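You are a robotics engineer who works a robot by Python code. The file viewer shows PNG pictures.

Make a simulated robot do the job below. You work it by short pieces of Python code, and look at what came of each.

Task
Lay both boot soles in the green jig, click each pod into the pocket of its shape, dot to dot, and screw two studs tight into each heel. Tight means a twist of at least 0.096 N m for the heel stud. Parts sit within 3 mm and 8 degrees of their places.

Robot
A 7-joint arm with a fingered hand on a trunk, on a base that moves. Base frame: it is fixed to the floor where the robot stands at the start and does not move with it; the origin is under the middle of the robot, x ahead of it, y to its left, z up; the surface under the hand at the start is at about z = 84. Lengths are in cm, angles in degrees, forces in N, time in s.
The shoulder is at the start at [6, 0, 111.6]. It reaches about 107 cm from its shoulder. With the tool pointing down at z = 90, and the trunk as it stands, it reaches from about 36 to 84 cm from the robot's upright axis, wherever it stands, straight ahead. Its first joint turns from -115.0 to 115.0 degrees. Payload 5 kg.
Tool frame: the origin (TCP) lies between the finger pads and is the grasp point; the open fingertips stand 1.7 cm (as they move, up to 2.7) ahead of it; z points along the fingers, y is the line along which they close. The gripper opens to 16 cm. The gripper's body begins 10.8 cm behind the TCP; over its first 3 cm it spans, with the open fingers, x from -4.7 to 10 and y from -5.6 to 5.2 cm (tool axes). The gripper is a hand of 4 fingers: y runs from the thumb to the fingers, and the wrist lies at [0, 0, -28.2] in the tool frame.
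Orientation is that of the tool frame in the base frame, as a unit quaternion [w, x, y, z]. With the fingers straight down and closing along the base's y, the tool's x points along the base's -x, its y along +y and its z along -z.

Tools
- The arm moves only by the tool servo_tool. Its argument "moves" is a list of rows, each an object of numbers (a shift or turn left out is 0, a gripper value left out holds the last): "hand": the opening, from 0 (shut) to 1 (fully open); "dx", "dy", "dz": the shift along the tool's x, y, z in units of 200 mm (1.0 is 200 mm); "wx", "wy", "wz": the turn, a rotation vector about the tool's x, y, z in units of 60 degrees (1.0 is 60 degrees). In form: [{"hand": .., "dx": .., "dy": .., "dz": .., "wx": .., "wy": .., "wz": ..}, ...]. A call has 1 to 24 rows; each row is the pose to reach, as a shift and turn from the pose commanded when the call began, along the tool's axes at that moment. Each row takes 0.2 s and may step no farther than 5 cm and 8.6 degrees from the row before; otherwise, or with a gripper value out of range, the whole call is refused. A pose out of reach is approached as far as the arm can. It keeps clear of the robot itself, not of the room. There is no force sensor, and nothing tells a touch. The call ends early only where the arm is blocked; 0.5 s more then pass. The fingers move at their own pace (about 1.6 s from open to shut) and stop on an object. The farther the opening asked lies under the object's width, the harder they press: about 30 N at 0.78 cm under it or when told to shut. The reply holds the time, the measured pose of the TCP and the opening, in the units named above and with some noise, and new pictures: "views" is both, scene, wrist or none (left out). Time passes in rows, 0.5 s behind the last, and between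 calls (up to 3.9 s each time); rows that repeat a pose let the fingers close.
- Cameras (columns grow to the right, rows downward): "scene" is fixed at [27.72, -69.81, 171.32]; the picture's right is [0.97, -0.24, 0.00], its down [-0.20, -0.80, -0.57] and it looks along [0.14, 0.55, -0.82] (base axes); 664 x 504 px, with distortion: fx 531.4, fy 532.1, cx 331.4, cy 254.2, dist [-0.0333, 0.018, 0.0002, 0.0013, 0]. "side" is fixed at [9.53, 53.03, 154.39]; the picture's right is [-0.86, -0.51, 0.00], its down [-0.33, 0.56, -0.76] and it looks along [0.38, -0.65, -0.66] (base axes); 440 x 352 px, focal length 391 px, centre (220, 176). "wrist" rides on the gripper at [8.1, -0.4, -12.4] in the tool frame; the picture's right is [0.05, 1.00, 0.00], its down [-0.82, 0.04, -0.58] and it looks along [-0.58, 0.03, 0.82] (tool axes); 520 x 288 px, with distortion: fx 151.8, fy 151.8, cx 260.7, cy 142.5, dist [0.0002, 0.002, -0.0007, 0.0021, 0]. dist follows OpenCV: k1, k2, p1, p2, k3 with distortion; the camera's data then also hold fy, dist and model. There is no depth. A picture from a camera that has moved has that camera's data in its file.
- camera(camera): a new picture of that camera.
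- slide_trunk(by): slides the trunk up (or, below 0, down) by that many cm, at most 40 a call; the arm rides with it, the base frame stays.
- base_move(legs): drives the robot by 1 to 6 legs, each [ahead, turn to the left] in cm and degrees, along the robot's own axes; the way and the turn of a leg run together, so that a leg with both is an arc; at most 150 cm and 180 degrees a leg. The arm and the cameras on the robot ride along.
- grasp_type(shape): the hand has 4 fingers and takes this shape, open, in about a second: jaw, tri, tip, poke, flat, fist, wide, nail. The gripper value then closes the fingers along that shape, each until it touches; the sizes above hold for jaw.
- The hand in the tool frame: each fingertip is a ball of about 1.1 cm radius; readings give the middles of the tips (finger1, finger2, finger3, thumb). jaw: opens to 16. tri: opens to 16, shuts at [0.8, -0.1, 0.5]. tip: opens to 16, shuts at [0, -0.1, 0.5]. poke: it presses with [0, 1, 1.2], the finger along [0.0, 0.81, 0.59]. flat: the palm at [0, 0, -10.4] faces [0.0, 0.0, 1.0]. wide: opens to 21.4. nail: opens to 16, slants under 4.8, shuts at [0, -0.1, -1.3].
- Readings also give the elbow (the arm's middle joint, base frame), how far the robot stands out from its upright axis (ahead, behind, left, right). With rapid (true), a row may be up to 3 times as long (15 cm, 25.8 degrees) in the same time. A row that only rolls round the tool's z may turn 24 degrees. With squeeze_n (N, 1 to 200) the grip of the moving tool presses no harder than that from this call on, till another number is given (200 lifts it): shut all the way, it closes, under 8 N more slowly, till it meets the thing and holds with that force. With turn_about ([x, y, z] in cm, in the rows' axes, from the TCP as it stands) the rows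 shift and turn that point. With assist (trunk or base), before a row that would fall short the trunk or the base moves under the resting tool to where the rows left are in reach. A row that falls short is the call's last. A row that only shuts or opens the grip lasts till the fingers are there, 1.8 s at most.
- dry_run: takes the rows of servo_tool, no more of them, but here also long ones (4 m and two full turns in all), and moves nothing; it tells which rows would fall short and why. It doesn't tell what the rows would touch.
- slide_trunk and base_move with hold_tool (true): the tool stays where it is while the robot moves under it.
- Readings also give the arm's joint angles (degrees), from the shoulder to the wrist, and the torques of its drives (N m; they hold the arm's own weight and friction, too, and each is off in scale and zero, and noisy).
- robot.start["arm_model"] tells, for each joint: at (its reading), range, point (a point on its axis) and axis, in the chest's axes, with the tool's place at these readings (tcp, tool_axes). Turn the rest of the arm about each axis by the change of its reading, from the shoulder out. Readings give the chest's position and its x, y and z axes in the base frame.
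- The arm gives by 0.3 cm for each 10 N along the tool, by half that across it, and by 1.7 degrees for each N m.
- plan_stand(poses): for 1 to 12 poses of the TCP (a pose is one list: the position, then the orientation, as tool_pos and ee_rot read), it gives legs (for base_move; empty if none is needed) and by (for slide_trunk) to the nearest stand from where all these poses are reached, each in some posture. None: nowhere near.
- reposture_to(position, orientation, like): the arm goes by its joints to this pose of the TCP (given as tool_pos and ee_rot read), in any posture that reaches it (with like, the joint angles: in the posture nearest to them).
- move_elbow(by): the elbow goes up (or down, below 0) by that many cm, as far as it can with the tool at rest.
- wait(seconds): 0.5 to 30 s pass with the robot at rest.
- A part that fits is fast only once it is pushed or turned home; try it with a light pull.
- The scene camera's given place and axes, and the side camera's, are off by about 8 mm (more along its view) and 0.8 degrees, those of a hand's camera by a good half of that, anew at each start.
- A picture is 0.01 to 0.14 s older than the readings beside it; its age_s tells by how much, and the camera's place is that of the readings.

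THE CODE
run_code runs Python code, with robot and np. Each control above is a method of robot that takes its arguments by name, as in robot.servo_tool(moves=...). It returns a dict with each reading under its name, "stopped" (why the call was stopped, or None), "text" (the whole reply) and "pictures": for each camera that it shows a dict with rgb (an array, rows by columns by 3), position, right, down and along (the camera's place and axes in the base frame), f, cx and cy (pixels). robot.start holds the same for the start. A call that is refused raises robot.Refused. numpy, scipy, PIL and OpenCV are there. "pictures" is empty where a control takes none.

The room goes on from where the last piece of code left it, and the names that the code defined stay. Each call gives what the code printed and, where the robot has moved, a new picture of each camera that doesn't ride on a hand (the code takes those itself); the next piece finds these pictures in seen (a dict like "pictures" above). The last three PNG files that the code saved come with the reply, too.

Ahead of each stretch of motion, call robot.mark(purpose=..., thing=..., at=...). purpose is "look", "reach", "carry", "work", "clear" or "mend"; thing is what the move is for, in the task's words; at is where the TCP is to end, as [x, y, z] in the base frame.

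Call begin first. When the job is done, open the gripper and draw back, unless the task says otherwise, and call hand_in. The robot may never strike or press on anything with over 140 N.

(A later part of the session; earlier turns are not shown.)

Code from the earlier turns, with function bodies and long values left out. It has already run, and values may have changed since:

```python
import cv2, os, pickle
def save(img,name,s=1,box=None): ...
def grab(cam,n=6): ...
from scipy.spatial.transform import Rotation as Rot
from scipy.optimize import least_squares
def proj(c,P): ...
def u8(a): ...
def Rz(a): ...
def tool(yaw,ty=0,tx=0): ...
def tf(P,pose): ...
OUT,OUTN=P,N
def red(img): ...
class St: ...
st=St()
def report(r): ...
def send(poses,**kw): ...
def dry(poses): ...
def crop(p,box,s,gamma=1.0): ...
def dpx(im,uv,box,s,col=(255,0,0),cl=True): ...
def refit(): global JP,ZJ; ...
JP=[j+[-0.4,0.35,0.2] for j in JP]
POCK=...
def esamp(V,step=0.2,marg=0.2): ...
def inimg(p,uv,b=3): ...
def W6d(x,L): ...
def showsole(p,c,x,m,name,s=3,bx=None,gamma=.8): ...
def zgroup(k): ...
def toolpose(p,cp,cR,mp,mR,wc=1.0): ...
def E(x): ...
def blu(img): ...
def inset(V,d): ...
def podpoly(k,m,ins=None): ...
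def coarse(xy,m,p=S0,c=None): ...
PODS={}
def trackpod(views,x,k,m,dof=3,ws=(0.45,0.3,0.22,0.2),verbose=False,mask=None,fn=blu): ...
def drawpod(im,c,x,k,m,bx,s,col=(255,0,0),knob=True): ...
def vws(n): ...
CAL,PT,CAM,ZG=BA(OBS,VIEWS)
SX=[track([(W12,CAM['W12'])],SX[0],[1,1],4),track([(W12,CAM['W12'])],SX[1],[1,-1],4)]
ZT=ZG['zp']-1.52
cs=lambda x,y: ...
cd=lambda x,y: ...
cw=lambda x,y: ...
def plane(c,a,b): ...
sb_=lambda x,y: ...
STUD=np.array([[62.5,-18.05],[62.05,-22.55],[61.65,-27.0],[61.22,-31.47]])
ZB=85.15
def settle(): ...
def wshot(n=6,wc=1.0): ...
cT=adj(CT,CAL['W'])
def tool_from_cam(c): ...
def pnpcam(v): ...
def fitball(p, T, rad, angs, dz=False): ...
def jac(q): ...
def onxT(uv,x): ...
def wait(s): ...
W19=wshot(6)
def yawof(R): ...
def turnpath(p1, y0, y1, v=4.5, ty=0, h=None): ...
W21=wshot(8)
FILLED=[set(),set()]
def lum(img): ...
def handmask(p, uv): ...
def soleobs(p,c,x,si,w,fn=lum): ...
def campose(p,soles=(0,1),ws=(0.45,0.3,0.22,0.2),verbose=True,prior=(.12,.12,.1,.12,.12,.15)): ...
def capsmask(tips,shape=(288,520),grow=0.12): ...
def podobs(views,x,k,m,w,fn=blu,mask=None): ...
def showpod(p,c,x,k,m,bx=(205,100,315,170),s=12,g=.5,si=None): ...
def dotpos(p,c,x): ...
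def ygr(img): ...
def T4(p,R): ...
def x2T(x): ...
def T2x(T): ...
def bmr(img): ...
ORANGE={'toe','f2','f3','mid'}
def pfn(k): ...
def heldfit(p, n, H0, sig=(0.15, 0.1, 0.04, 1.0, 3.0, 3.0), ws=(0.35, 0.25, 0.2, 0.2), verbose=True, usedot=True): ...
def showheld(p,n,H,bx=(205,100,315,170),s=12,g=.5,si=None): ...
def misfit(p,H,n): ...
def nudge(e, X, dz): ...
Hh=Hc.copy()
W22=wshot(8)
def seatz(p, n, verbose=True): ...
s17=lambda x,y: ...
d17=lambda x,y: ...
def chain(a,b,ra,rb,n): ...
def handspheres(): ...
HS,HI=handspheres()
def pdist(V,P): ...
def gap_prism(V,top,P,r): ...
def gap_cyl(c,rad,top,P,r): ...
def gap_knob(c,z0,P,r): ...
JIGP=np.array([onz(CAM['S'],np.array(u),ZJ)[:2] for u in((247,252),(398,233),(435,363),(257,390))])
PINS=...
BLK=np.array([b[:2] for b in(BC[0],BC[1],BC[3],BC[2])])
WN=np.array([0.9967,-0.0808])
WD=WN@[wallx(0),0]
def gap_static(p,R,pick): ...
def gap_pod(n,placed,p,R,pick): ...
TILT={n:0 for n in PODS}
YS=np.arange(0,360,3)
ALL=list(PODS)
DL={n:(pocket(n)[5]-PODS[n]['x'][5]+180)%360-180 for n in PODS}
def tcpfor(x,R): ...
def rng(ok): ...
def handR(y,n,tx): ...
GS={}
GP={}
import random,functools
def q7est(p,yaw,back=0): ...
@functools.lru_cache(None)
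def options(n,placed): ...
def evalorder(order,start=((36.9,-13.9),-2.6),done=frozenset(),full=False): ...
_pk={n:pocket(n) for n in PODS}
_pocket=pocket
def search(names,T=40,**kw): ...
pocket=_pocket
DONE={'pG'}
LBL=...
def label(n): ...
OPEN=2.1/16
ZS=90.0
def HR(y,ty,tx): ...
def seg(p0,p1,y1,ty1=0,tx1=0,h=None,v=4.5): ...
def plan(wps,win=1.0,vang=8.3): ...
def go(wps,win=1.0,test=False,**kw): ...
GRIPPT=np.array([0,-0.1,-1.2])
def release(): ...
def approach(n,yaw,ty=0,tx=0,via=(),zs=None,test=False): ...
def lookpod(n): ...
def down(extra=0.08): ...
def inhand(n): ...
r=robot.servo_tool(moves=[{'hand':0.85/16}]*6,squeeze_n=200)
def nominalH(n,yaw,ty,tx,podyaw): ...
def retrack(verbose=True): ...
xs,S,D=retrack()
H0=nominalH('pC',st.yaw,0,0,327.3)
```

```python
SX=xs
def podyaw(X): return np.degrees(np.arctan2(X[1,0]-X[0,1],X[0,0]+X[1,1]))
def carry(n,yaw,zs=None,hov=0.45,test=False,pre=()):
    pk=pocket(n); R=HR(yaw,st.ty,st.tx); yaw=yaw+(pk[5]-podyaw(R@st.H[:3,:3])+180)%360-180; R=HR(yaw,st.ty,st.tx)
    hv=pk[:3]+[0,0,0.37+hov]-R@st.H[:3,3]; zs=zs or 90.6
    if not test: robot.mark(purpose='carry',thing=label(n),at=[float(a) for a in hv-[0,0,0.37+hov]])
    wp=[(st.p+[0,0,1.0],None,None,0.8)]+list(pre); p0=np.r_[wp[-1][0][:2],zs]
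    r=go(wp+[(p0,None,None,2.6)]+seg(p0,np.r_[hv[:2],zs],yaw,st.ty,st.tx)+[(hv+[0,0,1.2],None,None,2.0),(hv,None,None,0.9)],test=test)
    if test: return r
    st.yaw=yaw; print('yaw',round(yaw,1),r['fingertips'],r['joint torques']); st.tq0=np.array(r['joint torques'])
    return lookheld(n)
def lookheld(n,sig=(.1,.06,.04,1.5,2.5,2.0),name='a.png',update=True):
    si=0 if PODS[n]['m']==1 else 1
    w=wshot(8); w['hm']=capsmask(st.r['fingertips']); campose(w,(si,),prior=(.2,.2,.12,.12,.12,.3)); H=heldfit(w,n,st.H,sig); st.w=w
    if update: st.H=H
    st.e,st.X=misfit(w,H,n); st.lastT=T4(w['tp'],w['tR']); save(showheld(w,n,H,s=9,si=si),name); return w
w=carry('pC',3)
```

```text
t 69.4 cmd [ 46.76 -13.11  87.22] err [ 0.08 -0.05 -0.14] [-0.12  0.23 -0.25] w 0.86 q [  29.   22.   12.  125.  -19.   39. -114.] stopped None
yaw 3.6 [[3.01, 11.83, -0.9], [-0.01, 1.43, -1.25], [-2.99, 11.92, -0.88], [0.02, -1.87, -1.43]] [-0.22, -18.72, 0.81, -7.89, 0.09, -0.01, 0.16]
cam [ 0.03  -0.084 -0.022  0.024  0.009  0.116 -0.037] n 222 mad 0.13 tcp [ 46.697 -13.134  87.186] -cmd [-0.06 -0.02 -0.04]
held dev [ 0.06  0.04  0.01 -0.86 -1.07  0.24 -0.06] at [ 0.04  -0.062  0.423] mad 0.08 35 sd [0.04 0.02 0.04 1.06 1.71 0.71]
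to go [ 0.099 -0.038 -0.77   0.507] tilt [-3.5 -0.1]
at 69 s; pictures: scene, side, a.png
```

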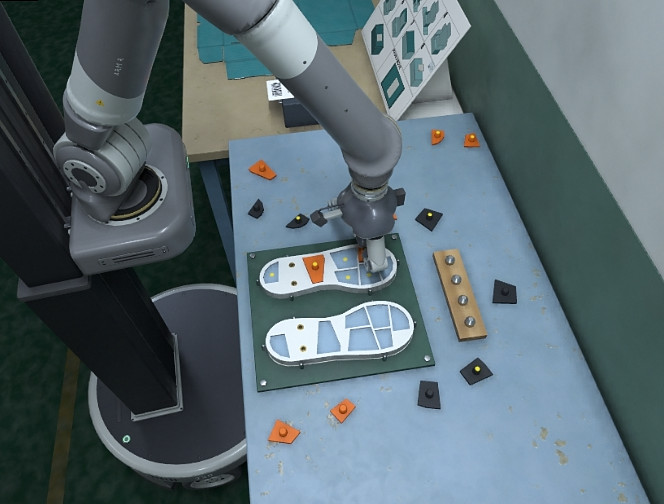

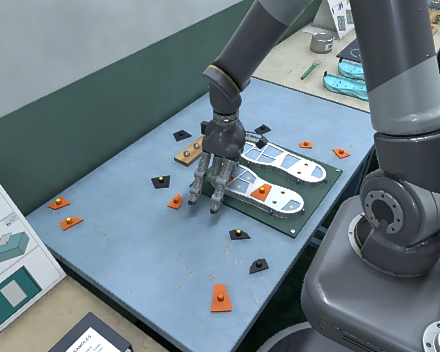

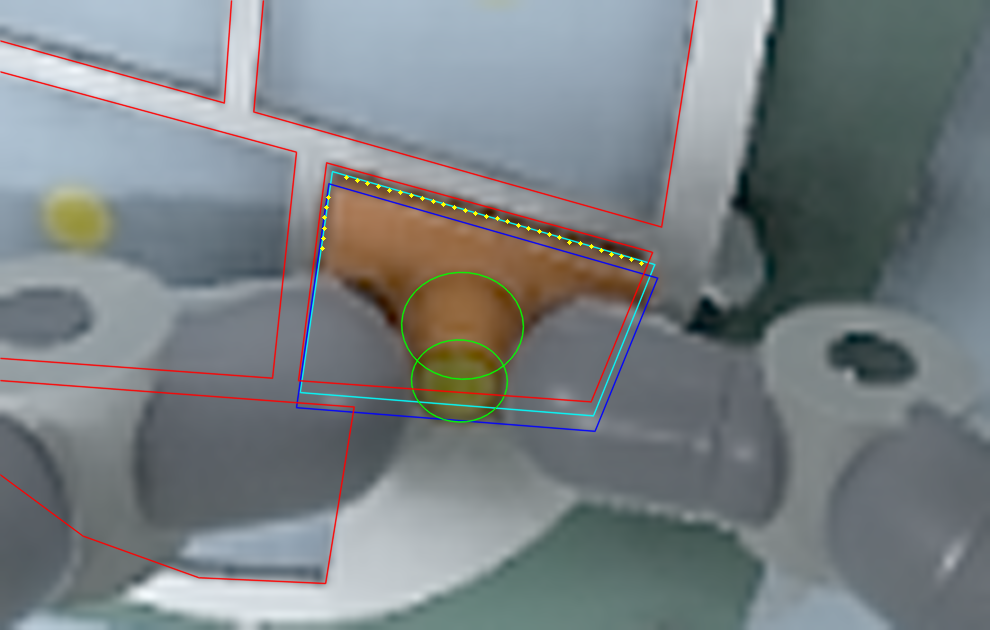

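```python
def ygr(img):
    r,g,b=img[...,0],img[...,1],img[...,2]; return 200*np.clip((g-b)/(g+b+10),0,.7)*np.clip((g/(r+1)-0.62)/0.25,0,1)
for p in(w,W21,W22,W19): p.pop('_fygr',None)
a=crop(w,(235,115,280,155),16,.45); b=cv2.resize(u8(ygr(w['img'])[115:155,235:280]*2),None,fx=16,fy=16,interpolation=cv2.INTER_CUBIC)
c_=crop(W22,(235,115,280,155),16,.45); d_=cv2.resize(u8(ygr(W22['img'])[115:155,235:280]*2),None,fx=16,fy=16,interpolation=cv2.INTER_CUBIC)
save(np.vstack([np.hstack([a,np.dstack([b]*3)]),np.hstack([c_,np.dstack([d_]*3)])]),'b.png')
H0=nominalH('pC',-25,0,0,327.3)
Ha=heldfit(w,'pC',H0,(.15,.1,.05,1.5,2.5,2.5)); misfit(w,Ha,'pC'); Hb=heldfit(w,'pC',H0,(.15,.1,.05,1.5,2.5,2.5),usedot=False); misfit(w,Hb,'pC')
heldfit(W22,'pG',Hh); heldfit(W21,'pG',Hh);
```

```text
held dev [ 0.07  0.02  0.01 -1.38  0.75  0.78 -0.03] at [ 0.087 -0.043  0.41 ] mad 0.08 35 sd [0.04 0.02 0.05 1.13 1.89 0.76]
to go [ 0.147 -0.054 -0.783  0.374] tilt [ 1.  -1.3]
held dev [ 0.07  0.04  0.01 -0.48  0.13  1.05  0.  ] at [ 0.077 -0.044  0.405] mad 0.08 35 sd [0.05 0.03 0.05 1.39 2.41 0.82]
to go [ 0.137 -0.053 -0.788  0.641] tilt [ 0.3 -0.4]
held dev [-0.    0.    0.   -0.   -0.12  0.16 -0.03] at [-0.032 -0.09   0.404] mad 0.08 67 sd [0.03 0.01 0.04 0.76 0.99 0.39]
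held dev [ 0.    0.   -0.   -0.22  0.3  -0.15  0.01] at [-0.013 -0.086  0.399] mad 0.06 66 sd [0.03 0.01 0.04 0.76 0.98 0.39]
at 69 s; pictures: b.png
```

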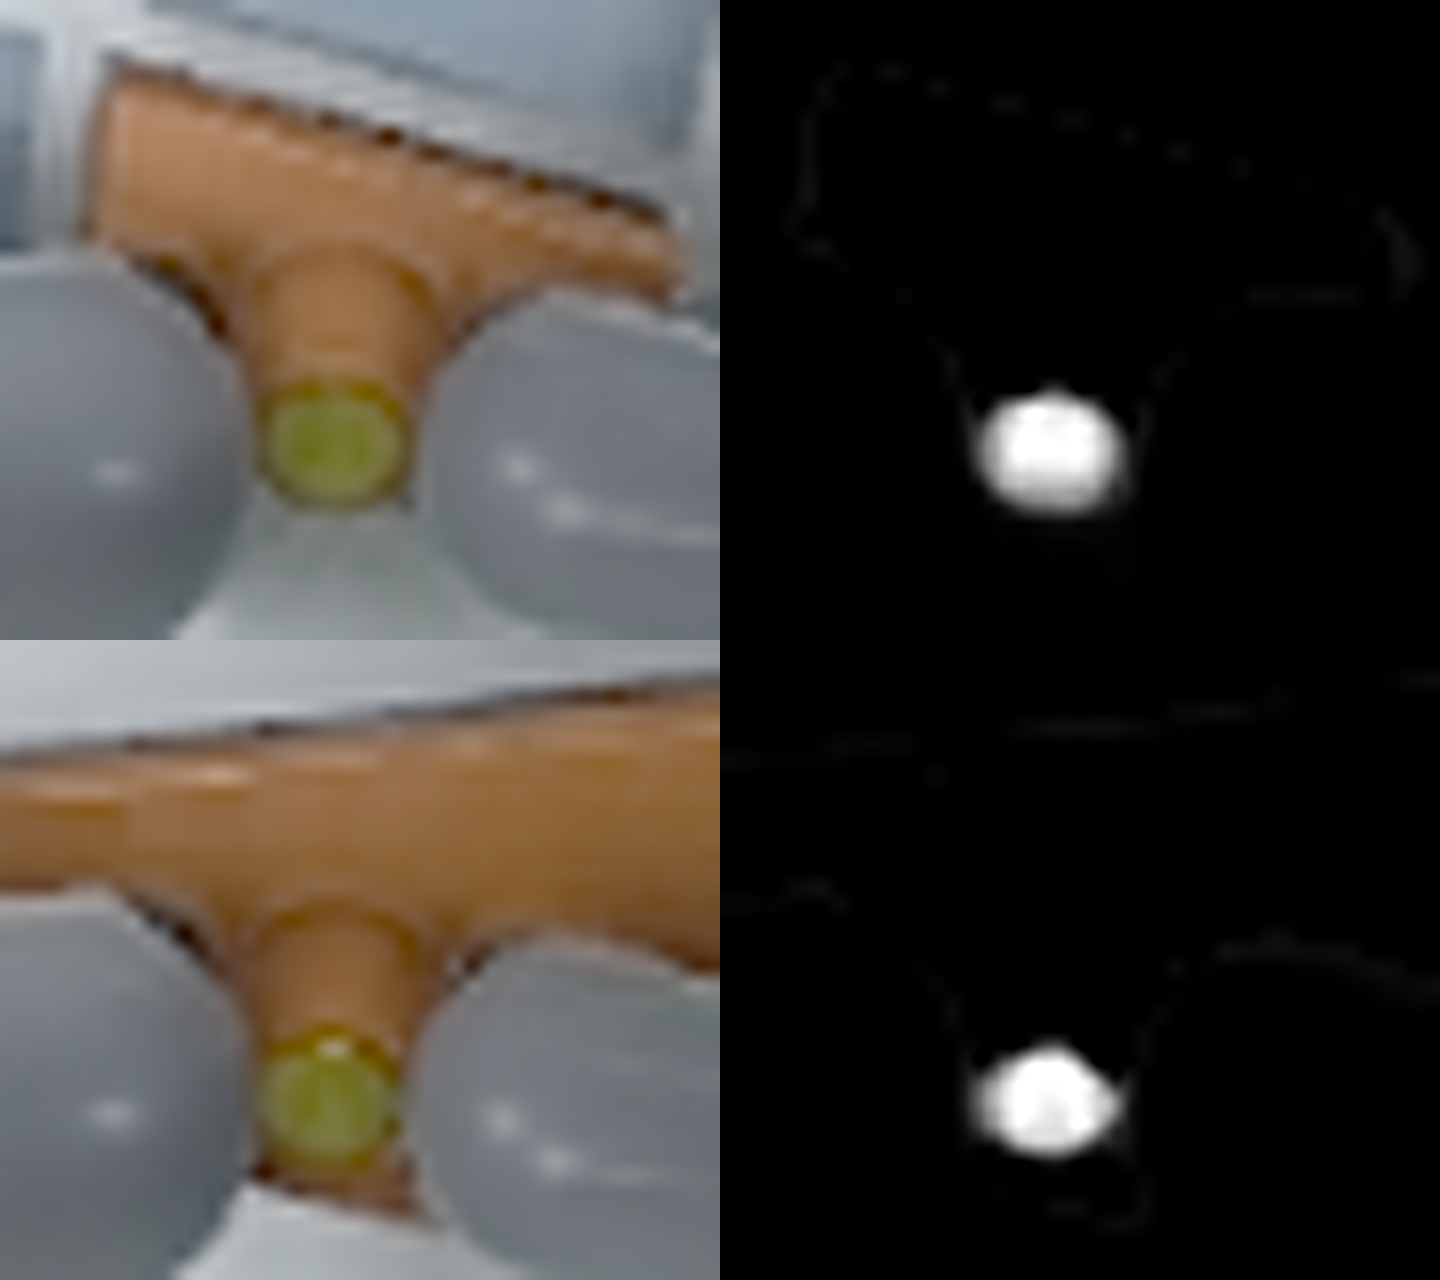

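```python
st.H=(Ha+Hb)/2; u,s_,v=np.linalg.svd(st.H[:3,:3]); st.H[:3,:3]=u@v
xs,S,D=retrack(); S=grab('scene',8); D=grab('side',8)
def ext(S,D,X,n,name='a.png'):
    d=PODS[n]; ims=[]
    for p,c in((S,CAM['S']),(D,CAM['D'])):
        u=proj(c,X[:3,3]).round().astype(int); bx=(u[0]-22,u[1]-20,u[0]+22,u[1]+20); im=crop(p,bx,16,.7); raw=im.copy(); x=T2x(X); V=podpoly(d['k'],d['m'])
        dpx(im,proj(c,W6d(x,np.c_[V,np.zeros(len(V))])),bx,16,(0,255,255)); drawpod(im,c,x,d['k'],d['m'],bx,16,(0,0,255)); si=0 if d['m']==1 else 1
        for V in POCK.values(): dpx(im,proj(c,W6d(SX[si],np.c_[V*[1,1-2*si],np.zeros(len(V))])),bx,16,(255,0,0))
        ims.append(np.vstack([raw,im]))
    save(np.hstack(ims),name)
st.e,st.X=misfit(w,st.H,'pC'); ext(S,D,st.X,'pC')
```

```text
sole 0 [ 39.64  -14.836  -4.775] moved [ 0.   -0.    0.01] vs jig [-0.13 -0.06  0.11] n 698 0.13
sole 1 [ 38.592 -28.396  -4.84 ] moved [-0.    0.    0.02] vs jig [ 0.08  0.12 -0.05] n 948 0.14
to go [ 0.142 -0.053 -0.785  0.507] tilt [ 0.6 -0.9]
at 69 s; pictures: a.png
```

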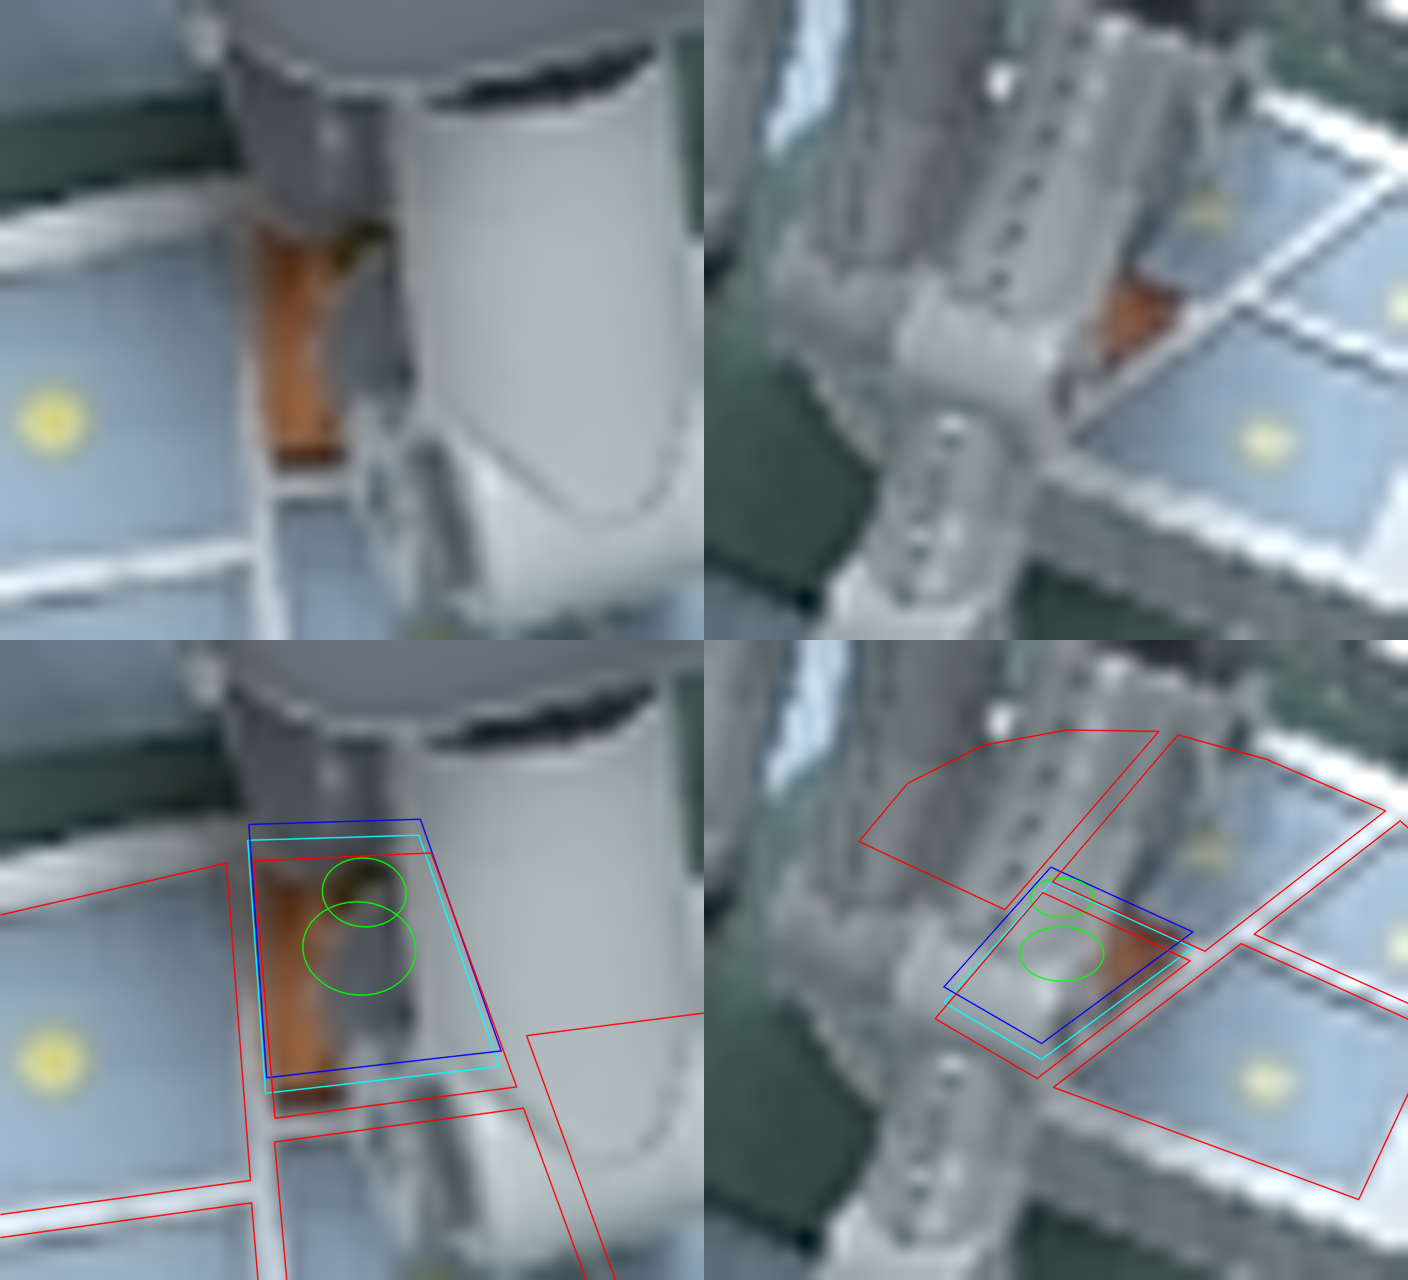

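```python
def deepen(H,dz):
    v=H[:3,3]-cT['C']; H=H.copy(); H[:3,3]+=v*dz/v[2]; return H
def insert(n,tol=0.08,push=0.1,pre=0.0):
    e,X=st.e,st.X; v=X[:3,3]-st.w['c']['C']; v=v/-v[2]      # line of sight, per cm of descent
    pr,R1=nudge(e,X,e[2]+0.37)                                # pod's underside level with the rim
    ps=[(pr-v*tol+[0,0,min(0.1,max(0,-e[2]-0.37-tol))],R1,st.h),(pr-v*tol,R1,st.h),(pr+v*tol,R1,st.h),(pr+[0,0,-0.37-push],R1,st.h)]
    r=send(ps); print('dtq',(np.array(r['joint torques'])-st.tq0).round(1),'F',round(force(r),1),r['fingertips']); return r
def force(r):
    J=jac(np.array(r['joint angles']))[:,2]; d=np.array(r['joint torques'])-st.tq0; w=np.array([0,1,.5,1,0,0,0]); return -(J*w)@d/((J*w)@J)
def lookseat(n,name='a.png'):
    si=0 if PODS[n]['m']==1 else 1
    w=wshot(8); w['hm']=capsmask(st.r['fingertips']); campose(w,(si,),prior=(.3,.3,.3,.3,.3,.4)); seatz(w,n); st.w=w
    bx=(215,105,305,165); im=crop(w,bx,9,.5); im2=im.copy(); drawpod(im2,w['c'],pocket(n)+[0,0,.05,0,0,0],PODS[n]['k'],PODS[n]['m'],bx,9,(0,0,255)); save(np.hstack([im,im2]),name); return w
st.H=deepen(st.H,0.14); st.e,st.X=misfit(w,st.H,'pC')
r=insert('pC',0.1,0.2); w=lookseat('pC')
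```

```text
to go [ 0.056 -0.056 -0.645  0.507] tilt [ 0.6 -0.9]
t 70.7 cmd [ 46.81 -13.17  86.38] err [ 0.01 -0.08  0.  ] [-0.12  0.11 -0.41] w 0.97 q [  29.   23.   12.  125.  -19.   38. -113.] stopped None
dtq [ 0.2  2.1 -0.8  1.9 -0.2  0.3  0. ] F 5.8 [[2.97, 11.96, -1.23], [-0.01, 1.43, -1.25], [-2.95, 11.91, -0.86], [0.0, -1.72, -1.37]]
cam [-0.11  -0.011 -0.035  0.124  0.141  0.028 -0.039] n 229 mad 0.13 tcp [ 46.808 -13.172  86.524] -cmd [-0.01 -0.    0.14]
seat {'dot': np.float64(0.184), 'side': 0.012}
at 71 s; pictures: scene, side, a.png
```

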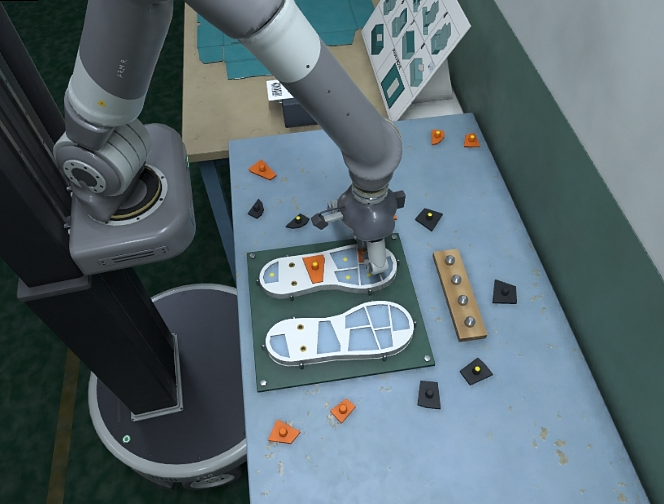

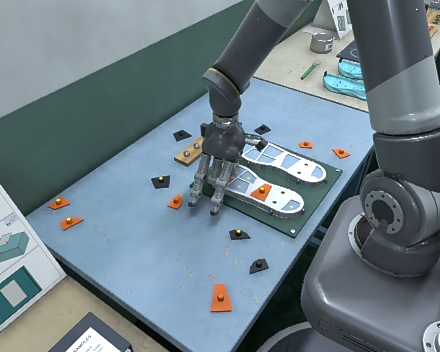

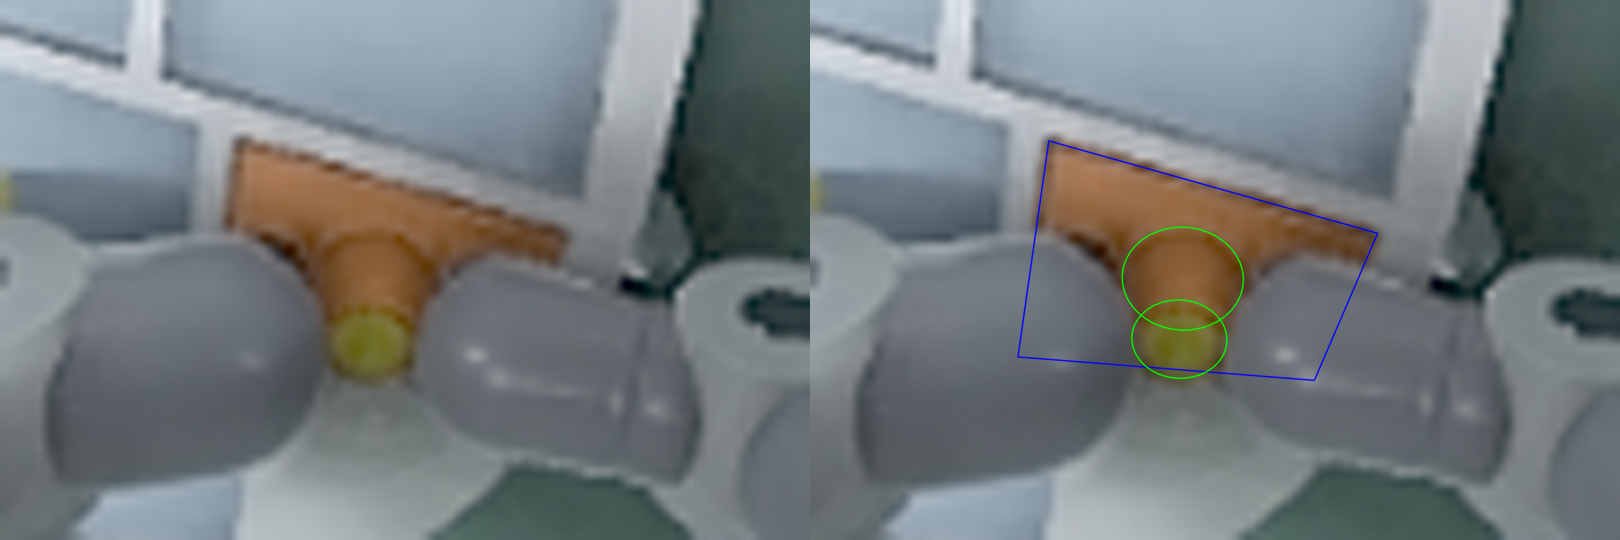

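```python
def press(n,z=85.7,firm=True):
    robot.mark(purpose='work',thing=label(n),at=[float(st.p[0]),float(st.p[1]),86.3])
    p1=np.r_[st.p[:2],z+st.zoff]; h=0.0 if firm else st.h; kw={'squeeze_n':5} if firm else {}
    r=send([((st.p+p1)/2,st.R,h),(p1,st.R,h)],**kw); print('F',round(force(r),1),r['fingertips']); return r
def pull(n,z=86.85):
    si=0 if PODS[n]['m']==1 else 1; p1=np.r_[st.p[:2],z+st.zoff]
    r=send([(st.p+(p1-st.p)*s,st.R,st.h) for s in(.45,.8,1)]); print('F',round(force(r),1),r['fingertips'])
    w=wshot(8); w['hm']=capsmask(r['fingertips']); tp0=w['tp'].copy(); campose(w,(si,),prior=(.6,.6,.6,2,2,1)); seatz(w,n); print('sole lifted at the pod by about',round(tp0[2]-w['tp'][2],2))
    bx=(215,105,305,165); im=crop(w,bx,9,.5); im2=im.copy(); drawpod(im2,w['c'],pocket(n)+[0,0,.05,0,0,0],PODS[n]['k'],PODS[n]['m'],bx,9,(0,0,255)); save(np.hstack([im,im2]),'b.png'); st.w=w
st.zoff=0
press('pC'); w=lookseat('pC'); pull('pC')
```

```text
t 71.5 cmd [ 46.81 -13.17  85.7 ] err [ 0.08 -0.04  0.65] [-0.23 -0.12 -0.29] w 1.16 q [  29.   24.   12.  125.  -19.   38. -113.] stopped None
F 16.6 [[3.0, 10.37, -0.02], [0.0, 1.41, -1.4], [-2.95, 11.03, -0.32], [0.09, -1.7, -1.62]]
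cam [-0.046 -0.002 -0.158  0.036  0.177  0.011 -0.051] n 223 mad 0.14 tcp [ 46.805 -13.184  86.36 ] -cmd [-0.01 -0.01  0.66]
seat {'dot': np.float64(0.185), 'side': 0.019}
t 72.6 cmd [ 46.81 -13.17  86.85] err [-0.    0.02 -0.08] [-0.12  0.23 -0.29] w 0.88 q [  29.   23.   12.  125.  -19.   39. -114.] stopped None
F -0.2 [[2.96, 9.94, 0.14], [-0.04, 1.4, -1.23], [-2.98, 10.49, 0.03], [0.08, -1.69, -1.43]]
cam [ 0.274  0.032  0.178  0.49  -0.887 -0.533 -0.036] n 224 mad 0.14 tcp [ 46.812 -13.183  86.595] -cmd [-0.   -0.01 -0.25]
seat {'dot': np.float64(0.196), 'side': 0.02}
sole lifted at the pod by about 0.19
at 73 s; pictures: scene, side, a.png, b.png
```

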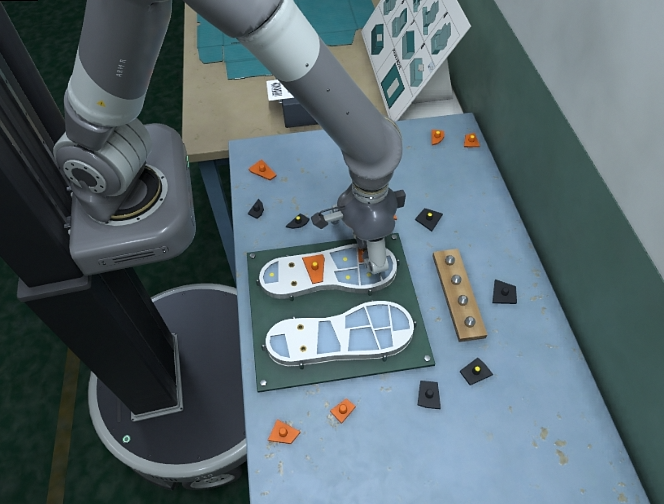

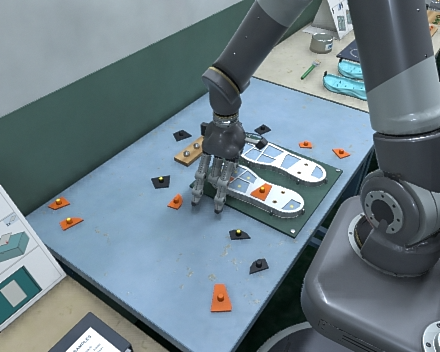

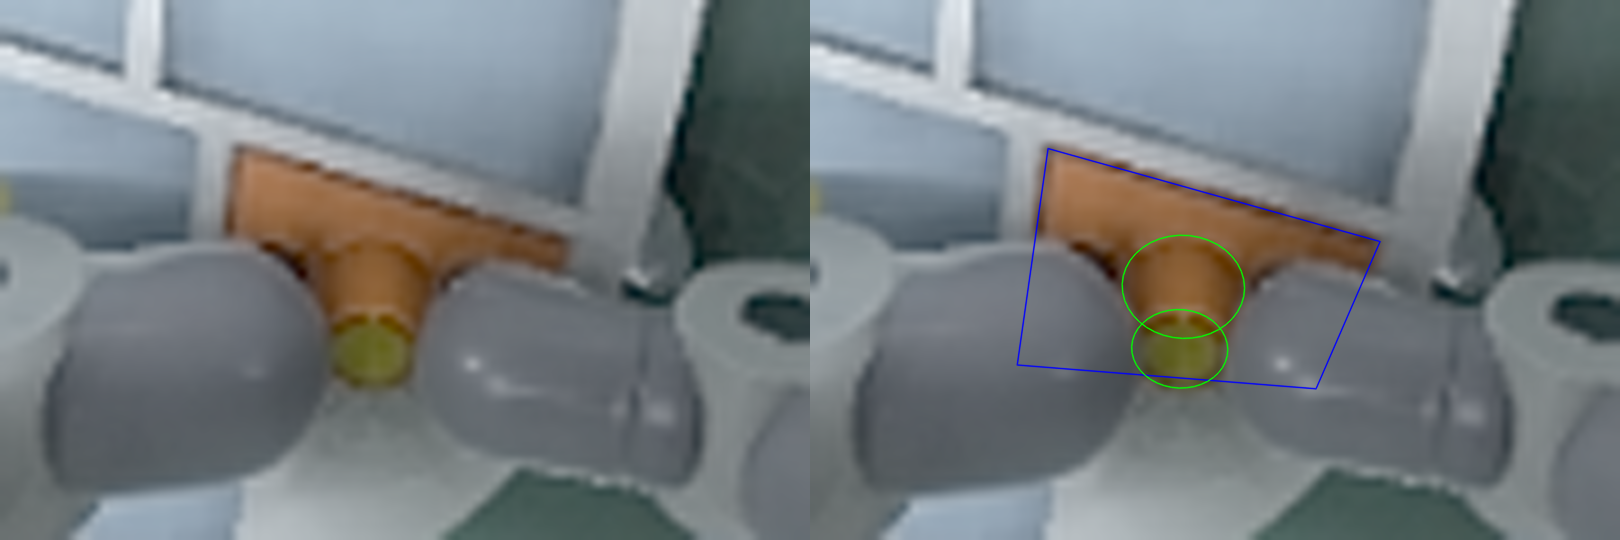

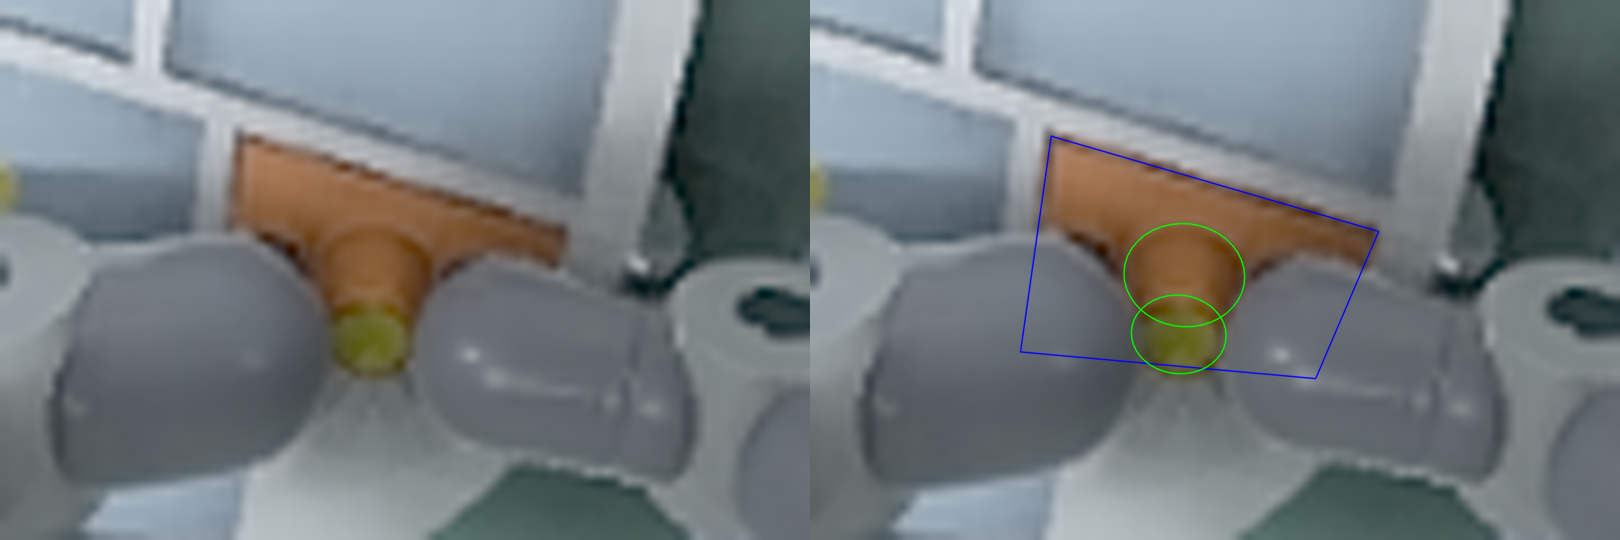

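```python
FILLED[0].add('f3'); DONE.add('pC')
def clampidle(P,r):
    P=P.copy(); P[:,2]=np.maximum(P[:,2],np.where(pdist(JIGP,P[:,:2])<0.3,ZJ,ZT)+r); return P
RAISED=np.array([i%12<4 for i in range(len(HI))])
SCR=np.array([PT[k][:2] for k in('j1','j2','j3','j4')])
def gap_static(p,R,pick):
    g={}
    for nm,S in(('h',HS),('i',HI)):
        P=S[:,:3]@R.T+p; r=S[:,3]
        if nm=='h' and pick: g['plate']=gap_prism(JIGP,ZJ,P,r)+.2
        if nm=='i':
            if pick: g['platei']=gap_prism(JIGP,ZJ,P[RAISED],r[RAISED])+.2; P=clampidle(P,r)
            else: g['platei']=gap_prism(JIGP,ZJ,P,r)+.4
        g['wall'+nm]=(WD-P[:,:2]@WN-r).min()
        u=np.array([.5,0,.866]); nrm=np.array([-.866,0,.5]); q=P-[65,26.1,80.3]; s=q@u
        g['card'+nm]=(np.sqrt((q@nrm)**2+np.clip(26.1-s*.04-P[:,1],0,None)**2+np.clip(s-30,0,None)**2)-r).min()
        g['block'+nm]=min([gap_prism(BLK,ZB,P,r)]+[gap_cyl(c,.95,ZB+1.6,P,r) for c in STUD])
        if pick or nm=='i':
            g['jig'+nm]=min([gap_cyl(c,.35,ZJ+1.7,P,r) for c in PINS]+[gap_prism(tf(OUT[::4]*[1,1-2*i],SX[i][[0,1,5]]),SX[i][2],P,r) for i in(0,1)])
    return g
TILT['pB']=0; NM=[n for n in PODS if n not in DONE]; TXS=[0,3]
def table(names):
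  for n in names:
    DL[n]=(pocket(n)[5]-PODS[n]['x'][5]+180)%360-180
    for tx in TXS:
        a=[];b=[];A=[];B=[]
        for y in YS:
            Rk=handR(y-DL[n],n,tx); Rp=handR(y,n,tx); pk_=tcpfor(PODS[n]['x'],Rk)+[0,0,tx*.015]; pp=tcpfor(pocket(n),Rp)+[0,0,tx*.015]
            a.append(min(gap_static(pk_,Rk,True).values())); b.append(min(gap_static(pp,Rp,False).values()))
            near=lambda o,pl,p:np.linalg.norm((pocket(o) if pl else PODS[o]['x'])[:2]-p[:2])<20
            A.append([[9 if o==n or not near(o,pl,pk_) else gap_pod(o,pl,pk_,Rk,True) for pl in(0,1)] for o in ALL]); B.append([[9 if o==n or not near(o,pl,pp) else gap_pod(o,pl,pp,Rp,False) for pl in(0,1)] for o in ALL])
        GS[n,tx]=(np.array(a),np.array(b)); GP[n,tx]=(np.array(A),np.array(B))
table(NM)
@functools.lru_cache(None)
def options(n,placed):
    idx=np.array([1 if o in placed else 0 for o in ALL]); ar=np.arange(len(ALL)); out=[]
    for tx,ct in zip(TXS,(0,10)):
        gk=np.minimum(GS[n,tx][0],GP[n,tx][0][:,ar,idx].min(1)); gp=np.minimum(GS[n,tx][1],GP[n,tx][1][:,ar,idx].min(1))
        if tx==0: gpl=gp
        g=np.minimum(gk,gp)
        for i in np.where(g>0.25)[0]:
            for yp in(YS[i],YS[i]-360):
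                if abs(q7est(pocket(n),yp))>160: continue
                for yk in(yp-DL[n]-360,yp-DL[n],yp-DL[n]+360):
                    if abs(q7est(PODS[n]['x'],yk))>160: continue
                    dist=np.linalg.norm(pocket(n)[:2]-PODS[n]['x'][:2])
                    out.append((yk,yp,tx,g[i],max(dist/4.5,abs(yk-yp)/8.3)+ct+50*max(0,0.7-g[i])))
    for i in np.where(gpl>0.25)[0]:
        for yp in(YS[i],YS[i]-360):
            if abs(q7est(pocket(n),yp))<=160:
                for yk in {'pB':[10],'qd':[-15,-175]}.get(n,[yp]): out.append((yk,yp,-1,gpl[i],65+abs(yk-yp)/12+50*max(0,0.7-gpl[i])))
    return np.array(out).reshape(-1,5)
def replan(T=40):
    global pocket,_pk
    options.cache_clear(); _pk={n:_pocket(n) for n in PODS}; pocket=lambda n:_pk[n]
    try:
        kw=dict(start=(tuple(st.p[:2]),st.yaw),done=frozenset(DONE)); b=search([n for n in PODS if n not in DONE],T,**kw); c,res=evalorder(b[1],full=True,**kw)
    finally: pocket=_pocket
    print(c)
    for x in res: print(x)
replan()
```

```text
464.2252530414711
('pB', 'f2', [10.0, 9.0, -1.0, 0.83, 65.08])
('pA', 'toe', [-41.09, -21.0, 0.0, 0.84, 9.0])
('qf', 'f3', [-94.93, -219.0, 0.0, 0.68, 16.09])
('qe', 'f4', [-257.74, -63.0, 0.0, 0.82, 23.46])
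('qg', 'f2', [-63.26, -207.0, 3.0, 0.76, 27.32])
('qd', 'f1', [-175.0, -144.0, -1.0, 0.71, 67.58])
('pD', 'f1', [-103.74, 33.0, 0.0, 0.8, 16.47])
('qa', 'mid', [63.33, -156.0, 0.0, 0.92, 26.43])
('pE', 'heel', [-104.2, -240.0, 0.0, 1.04, 16.36])
('pF', 'f4', [-278.98, -30.0, 3.0, 0.34, 57.78])
('qc', 'toe', [-2.65, -195.0, 0.0, 0.86, 23.17])
('qb', 'heel', [-129.5, -270.0, 0.0, 1.03, 16.93])
at 73 s; pictures: none, as the robot has not moved
```

```python
def pathgap(ps,skip=(),held=False):
    best={}
    for i,(p,R,h) in enumerate(ps):
        g=gap_static(p,R,True)
        for o in ALL:
            if o not in skip and np.linalg.norm((pocket(o) if o in DONE else PODS[o]['x'])[:2]-p[:2])<20: g[o]=gap_pod(o,o in DONE,p,R,True)
        for k,v in g.items():
            if v<best.get(k,(2.0,))[0]: best[k]=(round(float(v),2),i)
    return best
d=PODS['pB']
for yaw,ty,tx in((10,-13,2),(10,-15,2),(15,-14,2),(5,-14,2)):
    R=HR(yaw,ty,tx); p=tcpfor(d['x'],R); print(yaw,ty,p,pathgap([(p,R,0),(p+[0,0,2.2],R,0)],('pB',)))
yaw,ty,tx=10,-15,2; R=HR(yaw,ty,tx); hv=tcpfor(d['x'],R)+[0,0,2.2]; p0=np.r_[st.p[:2],90]
WPS=[(p0,None,None,1.8)]+seg(p0,[77,5,89],yaw,ty,tx)+[(hv+[-0.6,-1,1],None,None,3),(hv,None,None,1.2)]
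ps=go(WPS,test=True); print(pathgap(ps[2:],('pB','pC')))
```

```text
10 -13 [80.154 13.59  84.361] {'wallh': (0.37, 0)}
10 -15 [80.194 13.597 84.371] {'wallh': (0.8, 1)}
15 -14 [80.156 13.616 84.366] {'wallh': (0.63, 1)}
5 -14 [80.189 13.571 84.366] {'wallh': (0.56, 0), 'walli': (1.9, 0)}
15 {} every row is in reach
{'pA': (1.47, 8), 'wallh': (0.8, 12)}
at 73 s; pictures: scene, side
```

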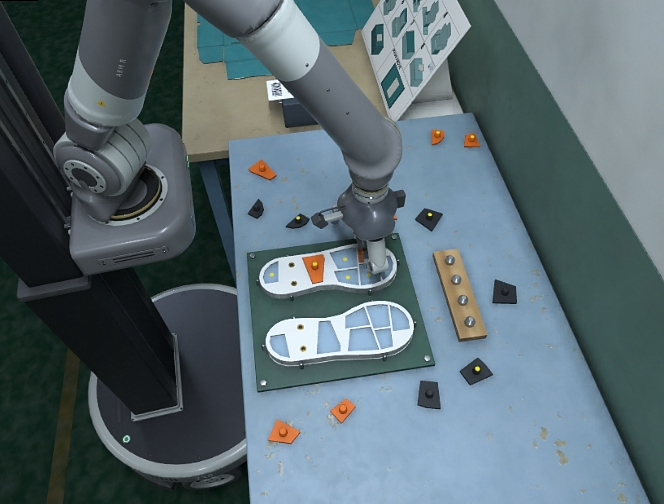

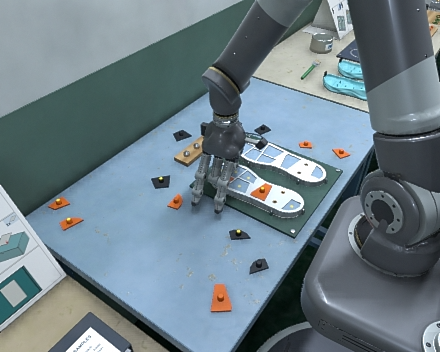

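```python
def release(n):
    robot.mark(purpose='clear',thing=label(n),at=[float(st.p[0]),float(st.p[1]),90.0])
    p1=st.p-[0,0,0.3]; r=send([(p1,st.R,st.h),(p1,st.R,OPEN),(p1,st.R,OPEN)],squeeze_n=30); print(r['fingertips'])
release('pC')
robot.mark(purpose='reach',thing=label('pB'),at=[float(a) for a in hv-[0,0,2.2]])
p0=np.r_[st.p[:2],90]
r=go([(p0,None,None,1.8)]+seg(p0,[77,5,89],yaw,ty,tx)+[(hv+[-0.8,-1,1],None,None,3),(hv+[-0.2,0,0],None,None,1.2)]); st.yaw,st.ty,st.tx=yaw,ty,tx
print(r['stands out'],r['joint torques'])
SX,S,D=retrack()
w=lookpod('pB'); save(w['rgb'],'b.png',3); save(crop(S,(400,20,560,180),6,.7),'c.png')
```

```text
t 74.5 cmd [ 46.81 -13.17  86.55] err [ 0.12 -0.1  -0.05] [-0.12  0.23 -0.29] w 2.27 q [  29.   23.   12.  125.  -19.   38. -114.] stopped None
[[3.09, 12.12, -1.06], [-0.07, 2.05, -1.18], [-2.99, 12.3, -1.38], [-0.02, -2.25, -1.4]]
t 77.9 cmd [79.99 13.6  86.57] err [ 0.13 -0.16  0.12] [-0.19  0.03  0.02] w 2.05 q [ -2.  53.  13.  71. -25.  49. -97.] stopped None
[82.4, 30.2, 34.5, 34.5] [0.6, -31.82, 2.47, -11.55, 0.18, -0.46, 0.13]
sole 0 [ 39.6   -14.849  -4.781] moved [-0.04 -0.02  0.  ] vs jig [-0.17 -0.07  0.1 ] n 838 0.12
sole 1 [ 38.594 -28.399  -4.861] moved [-0.  0. -0.] vs jig [ 0.08  0.12 -0.07] n 1011 0.15
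pod [ 80.058  13.589  83.906   0.      0.    263.656] mad 0.09 69
was [ 79.914  13.404 263.587]
to grip [ 0.268  0.182 -2.183] tips [[3.04, 12.21, -1.34], [-0.07, 2.05, -1.18], [-2.99, 12.53, -1.46], [0.01, -2.28, -1.41]]
at 78 s; pictures: scene, side, a.png, b.png, c.png
```

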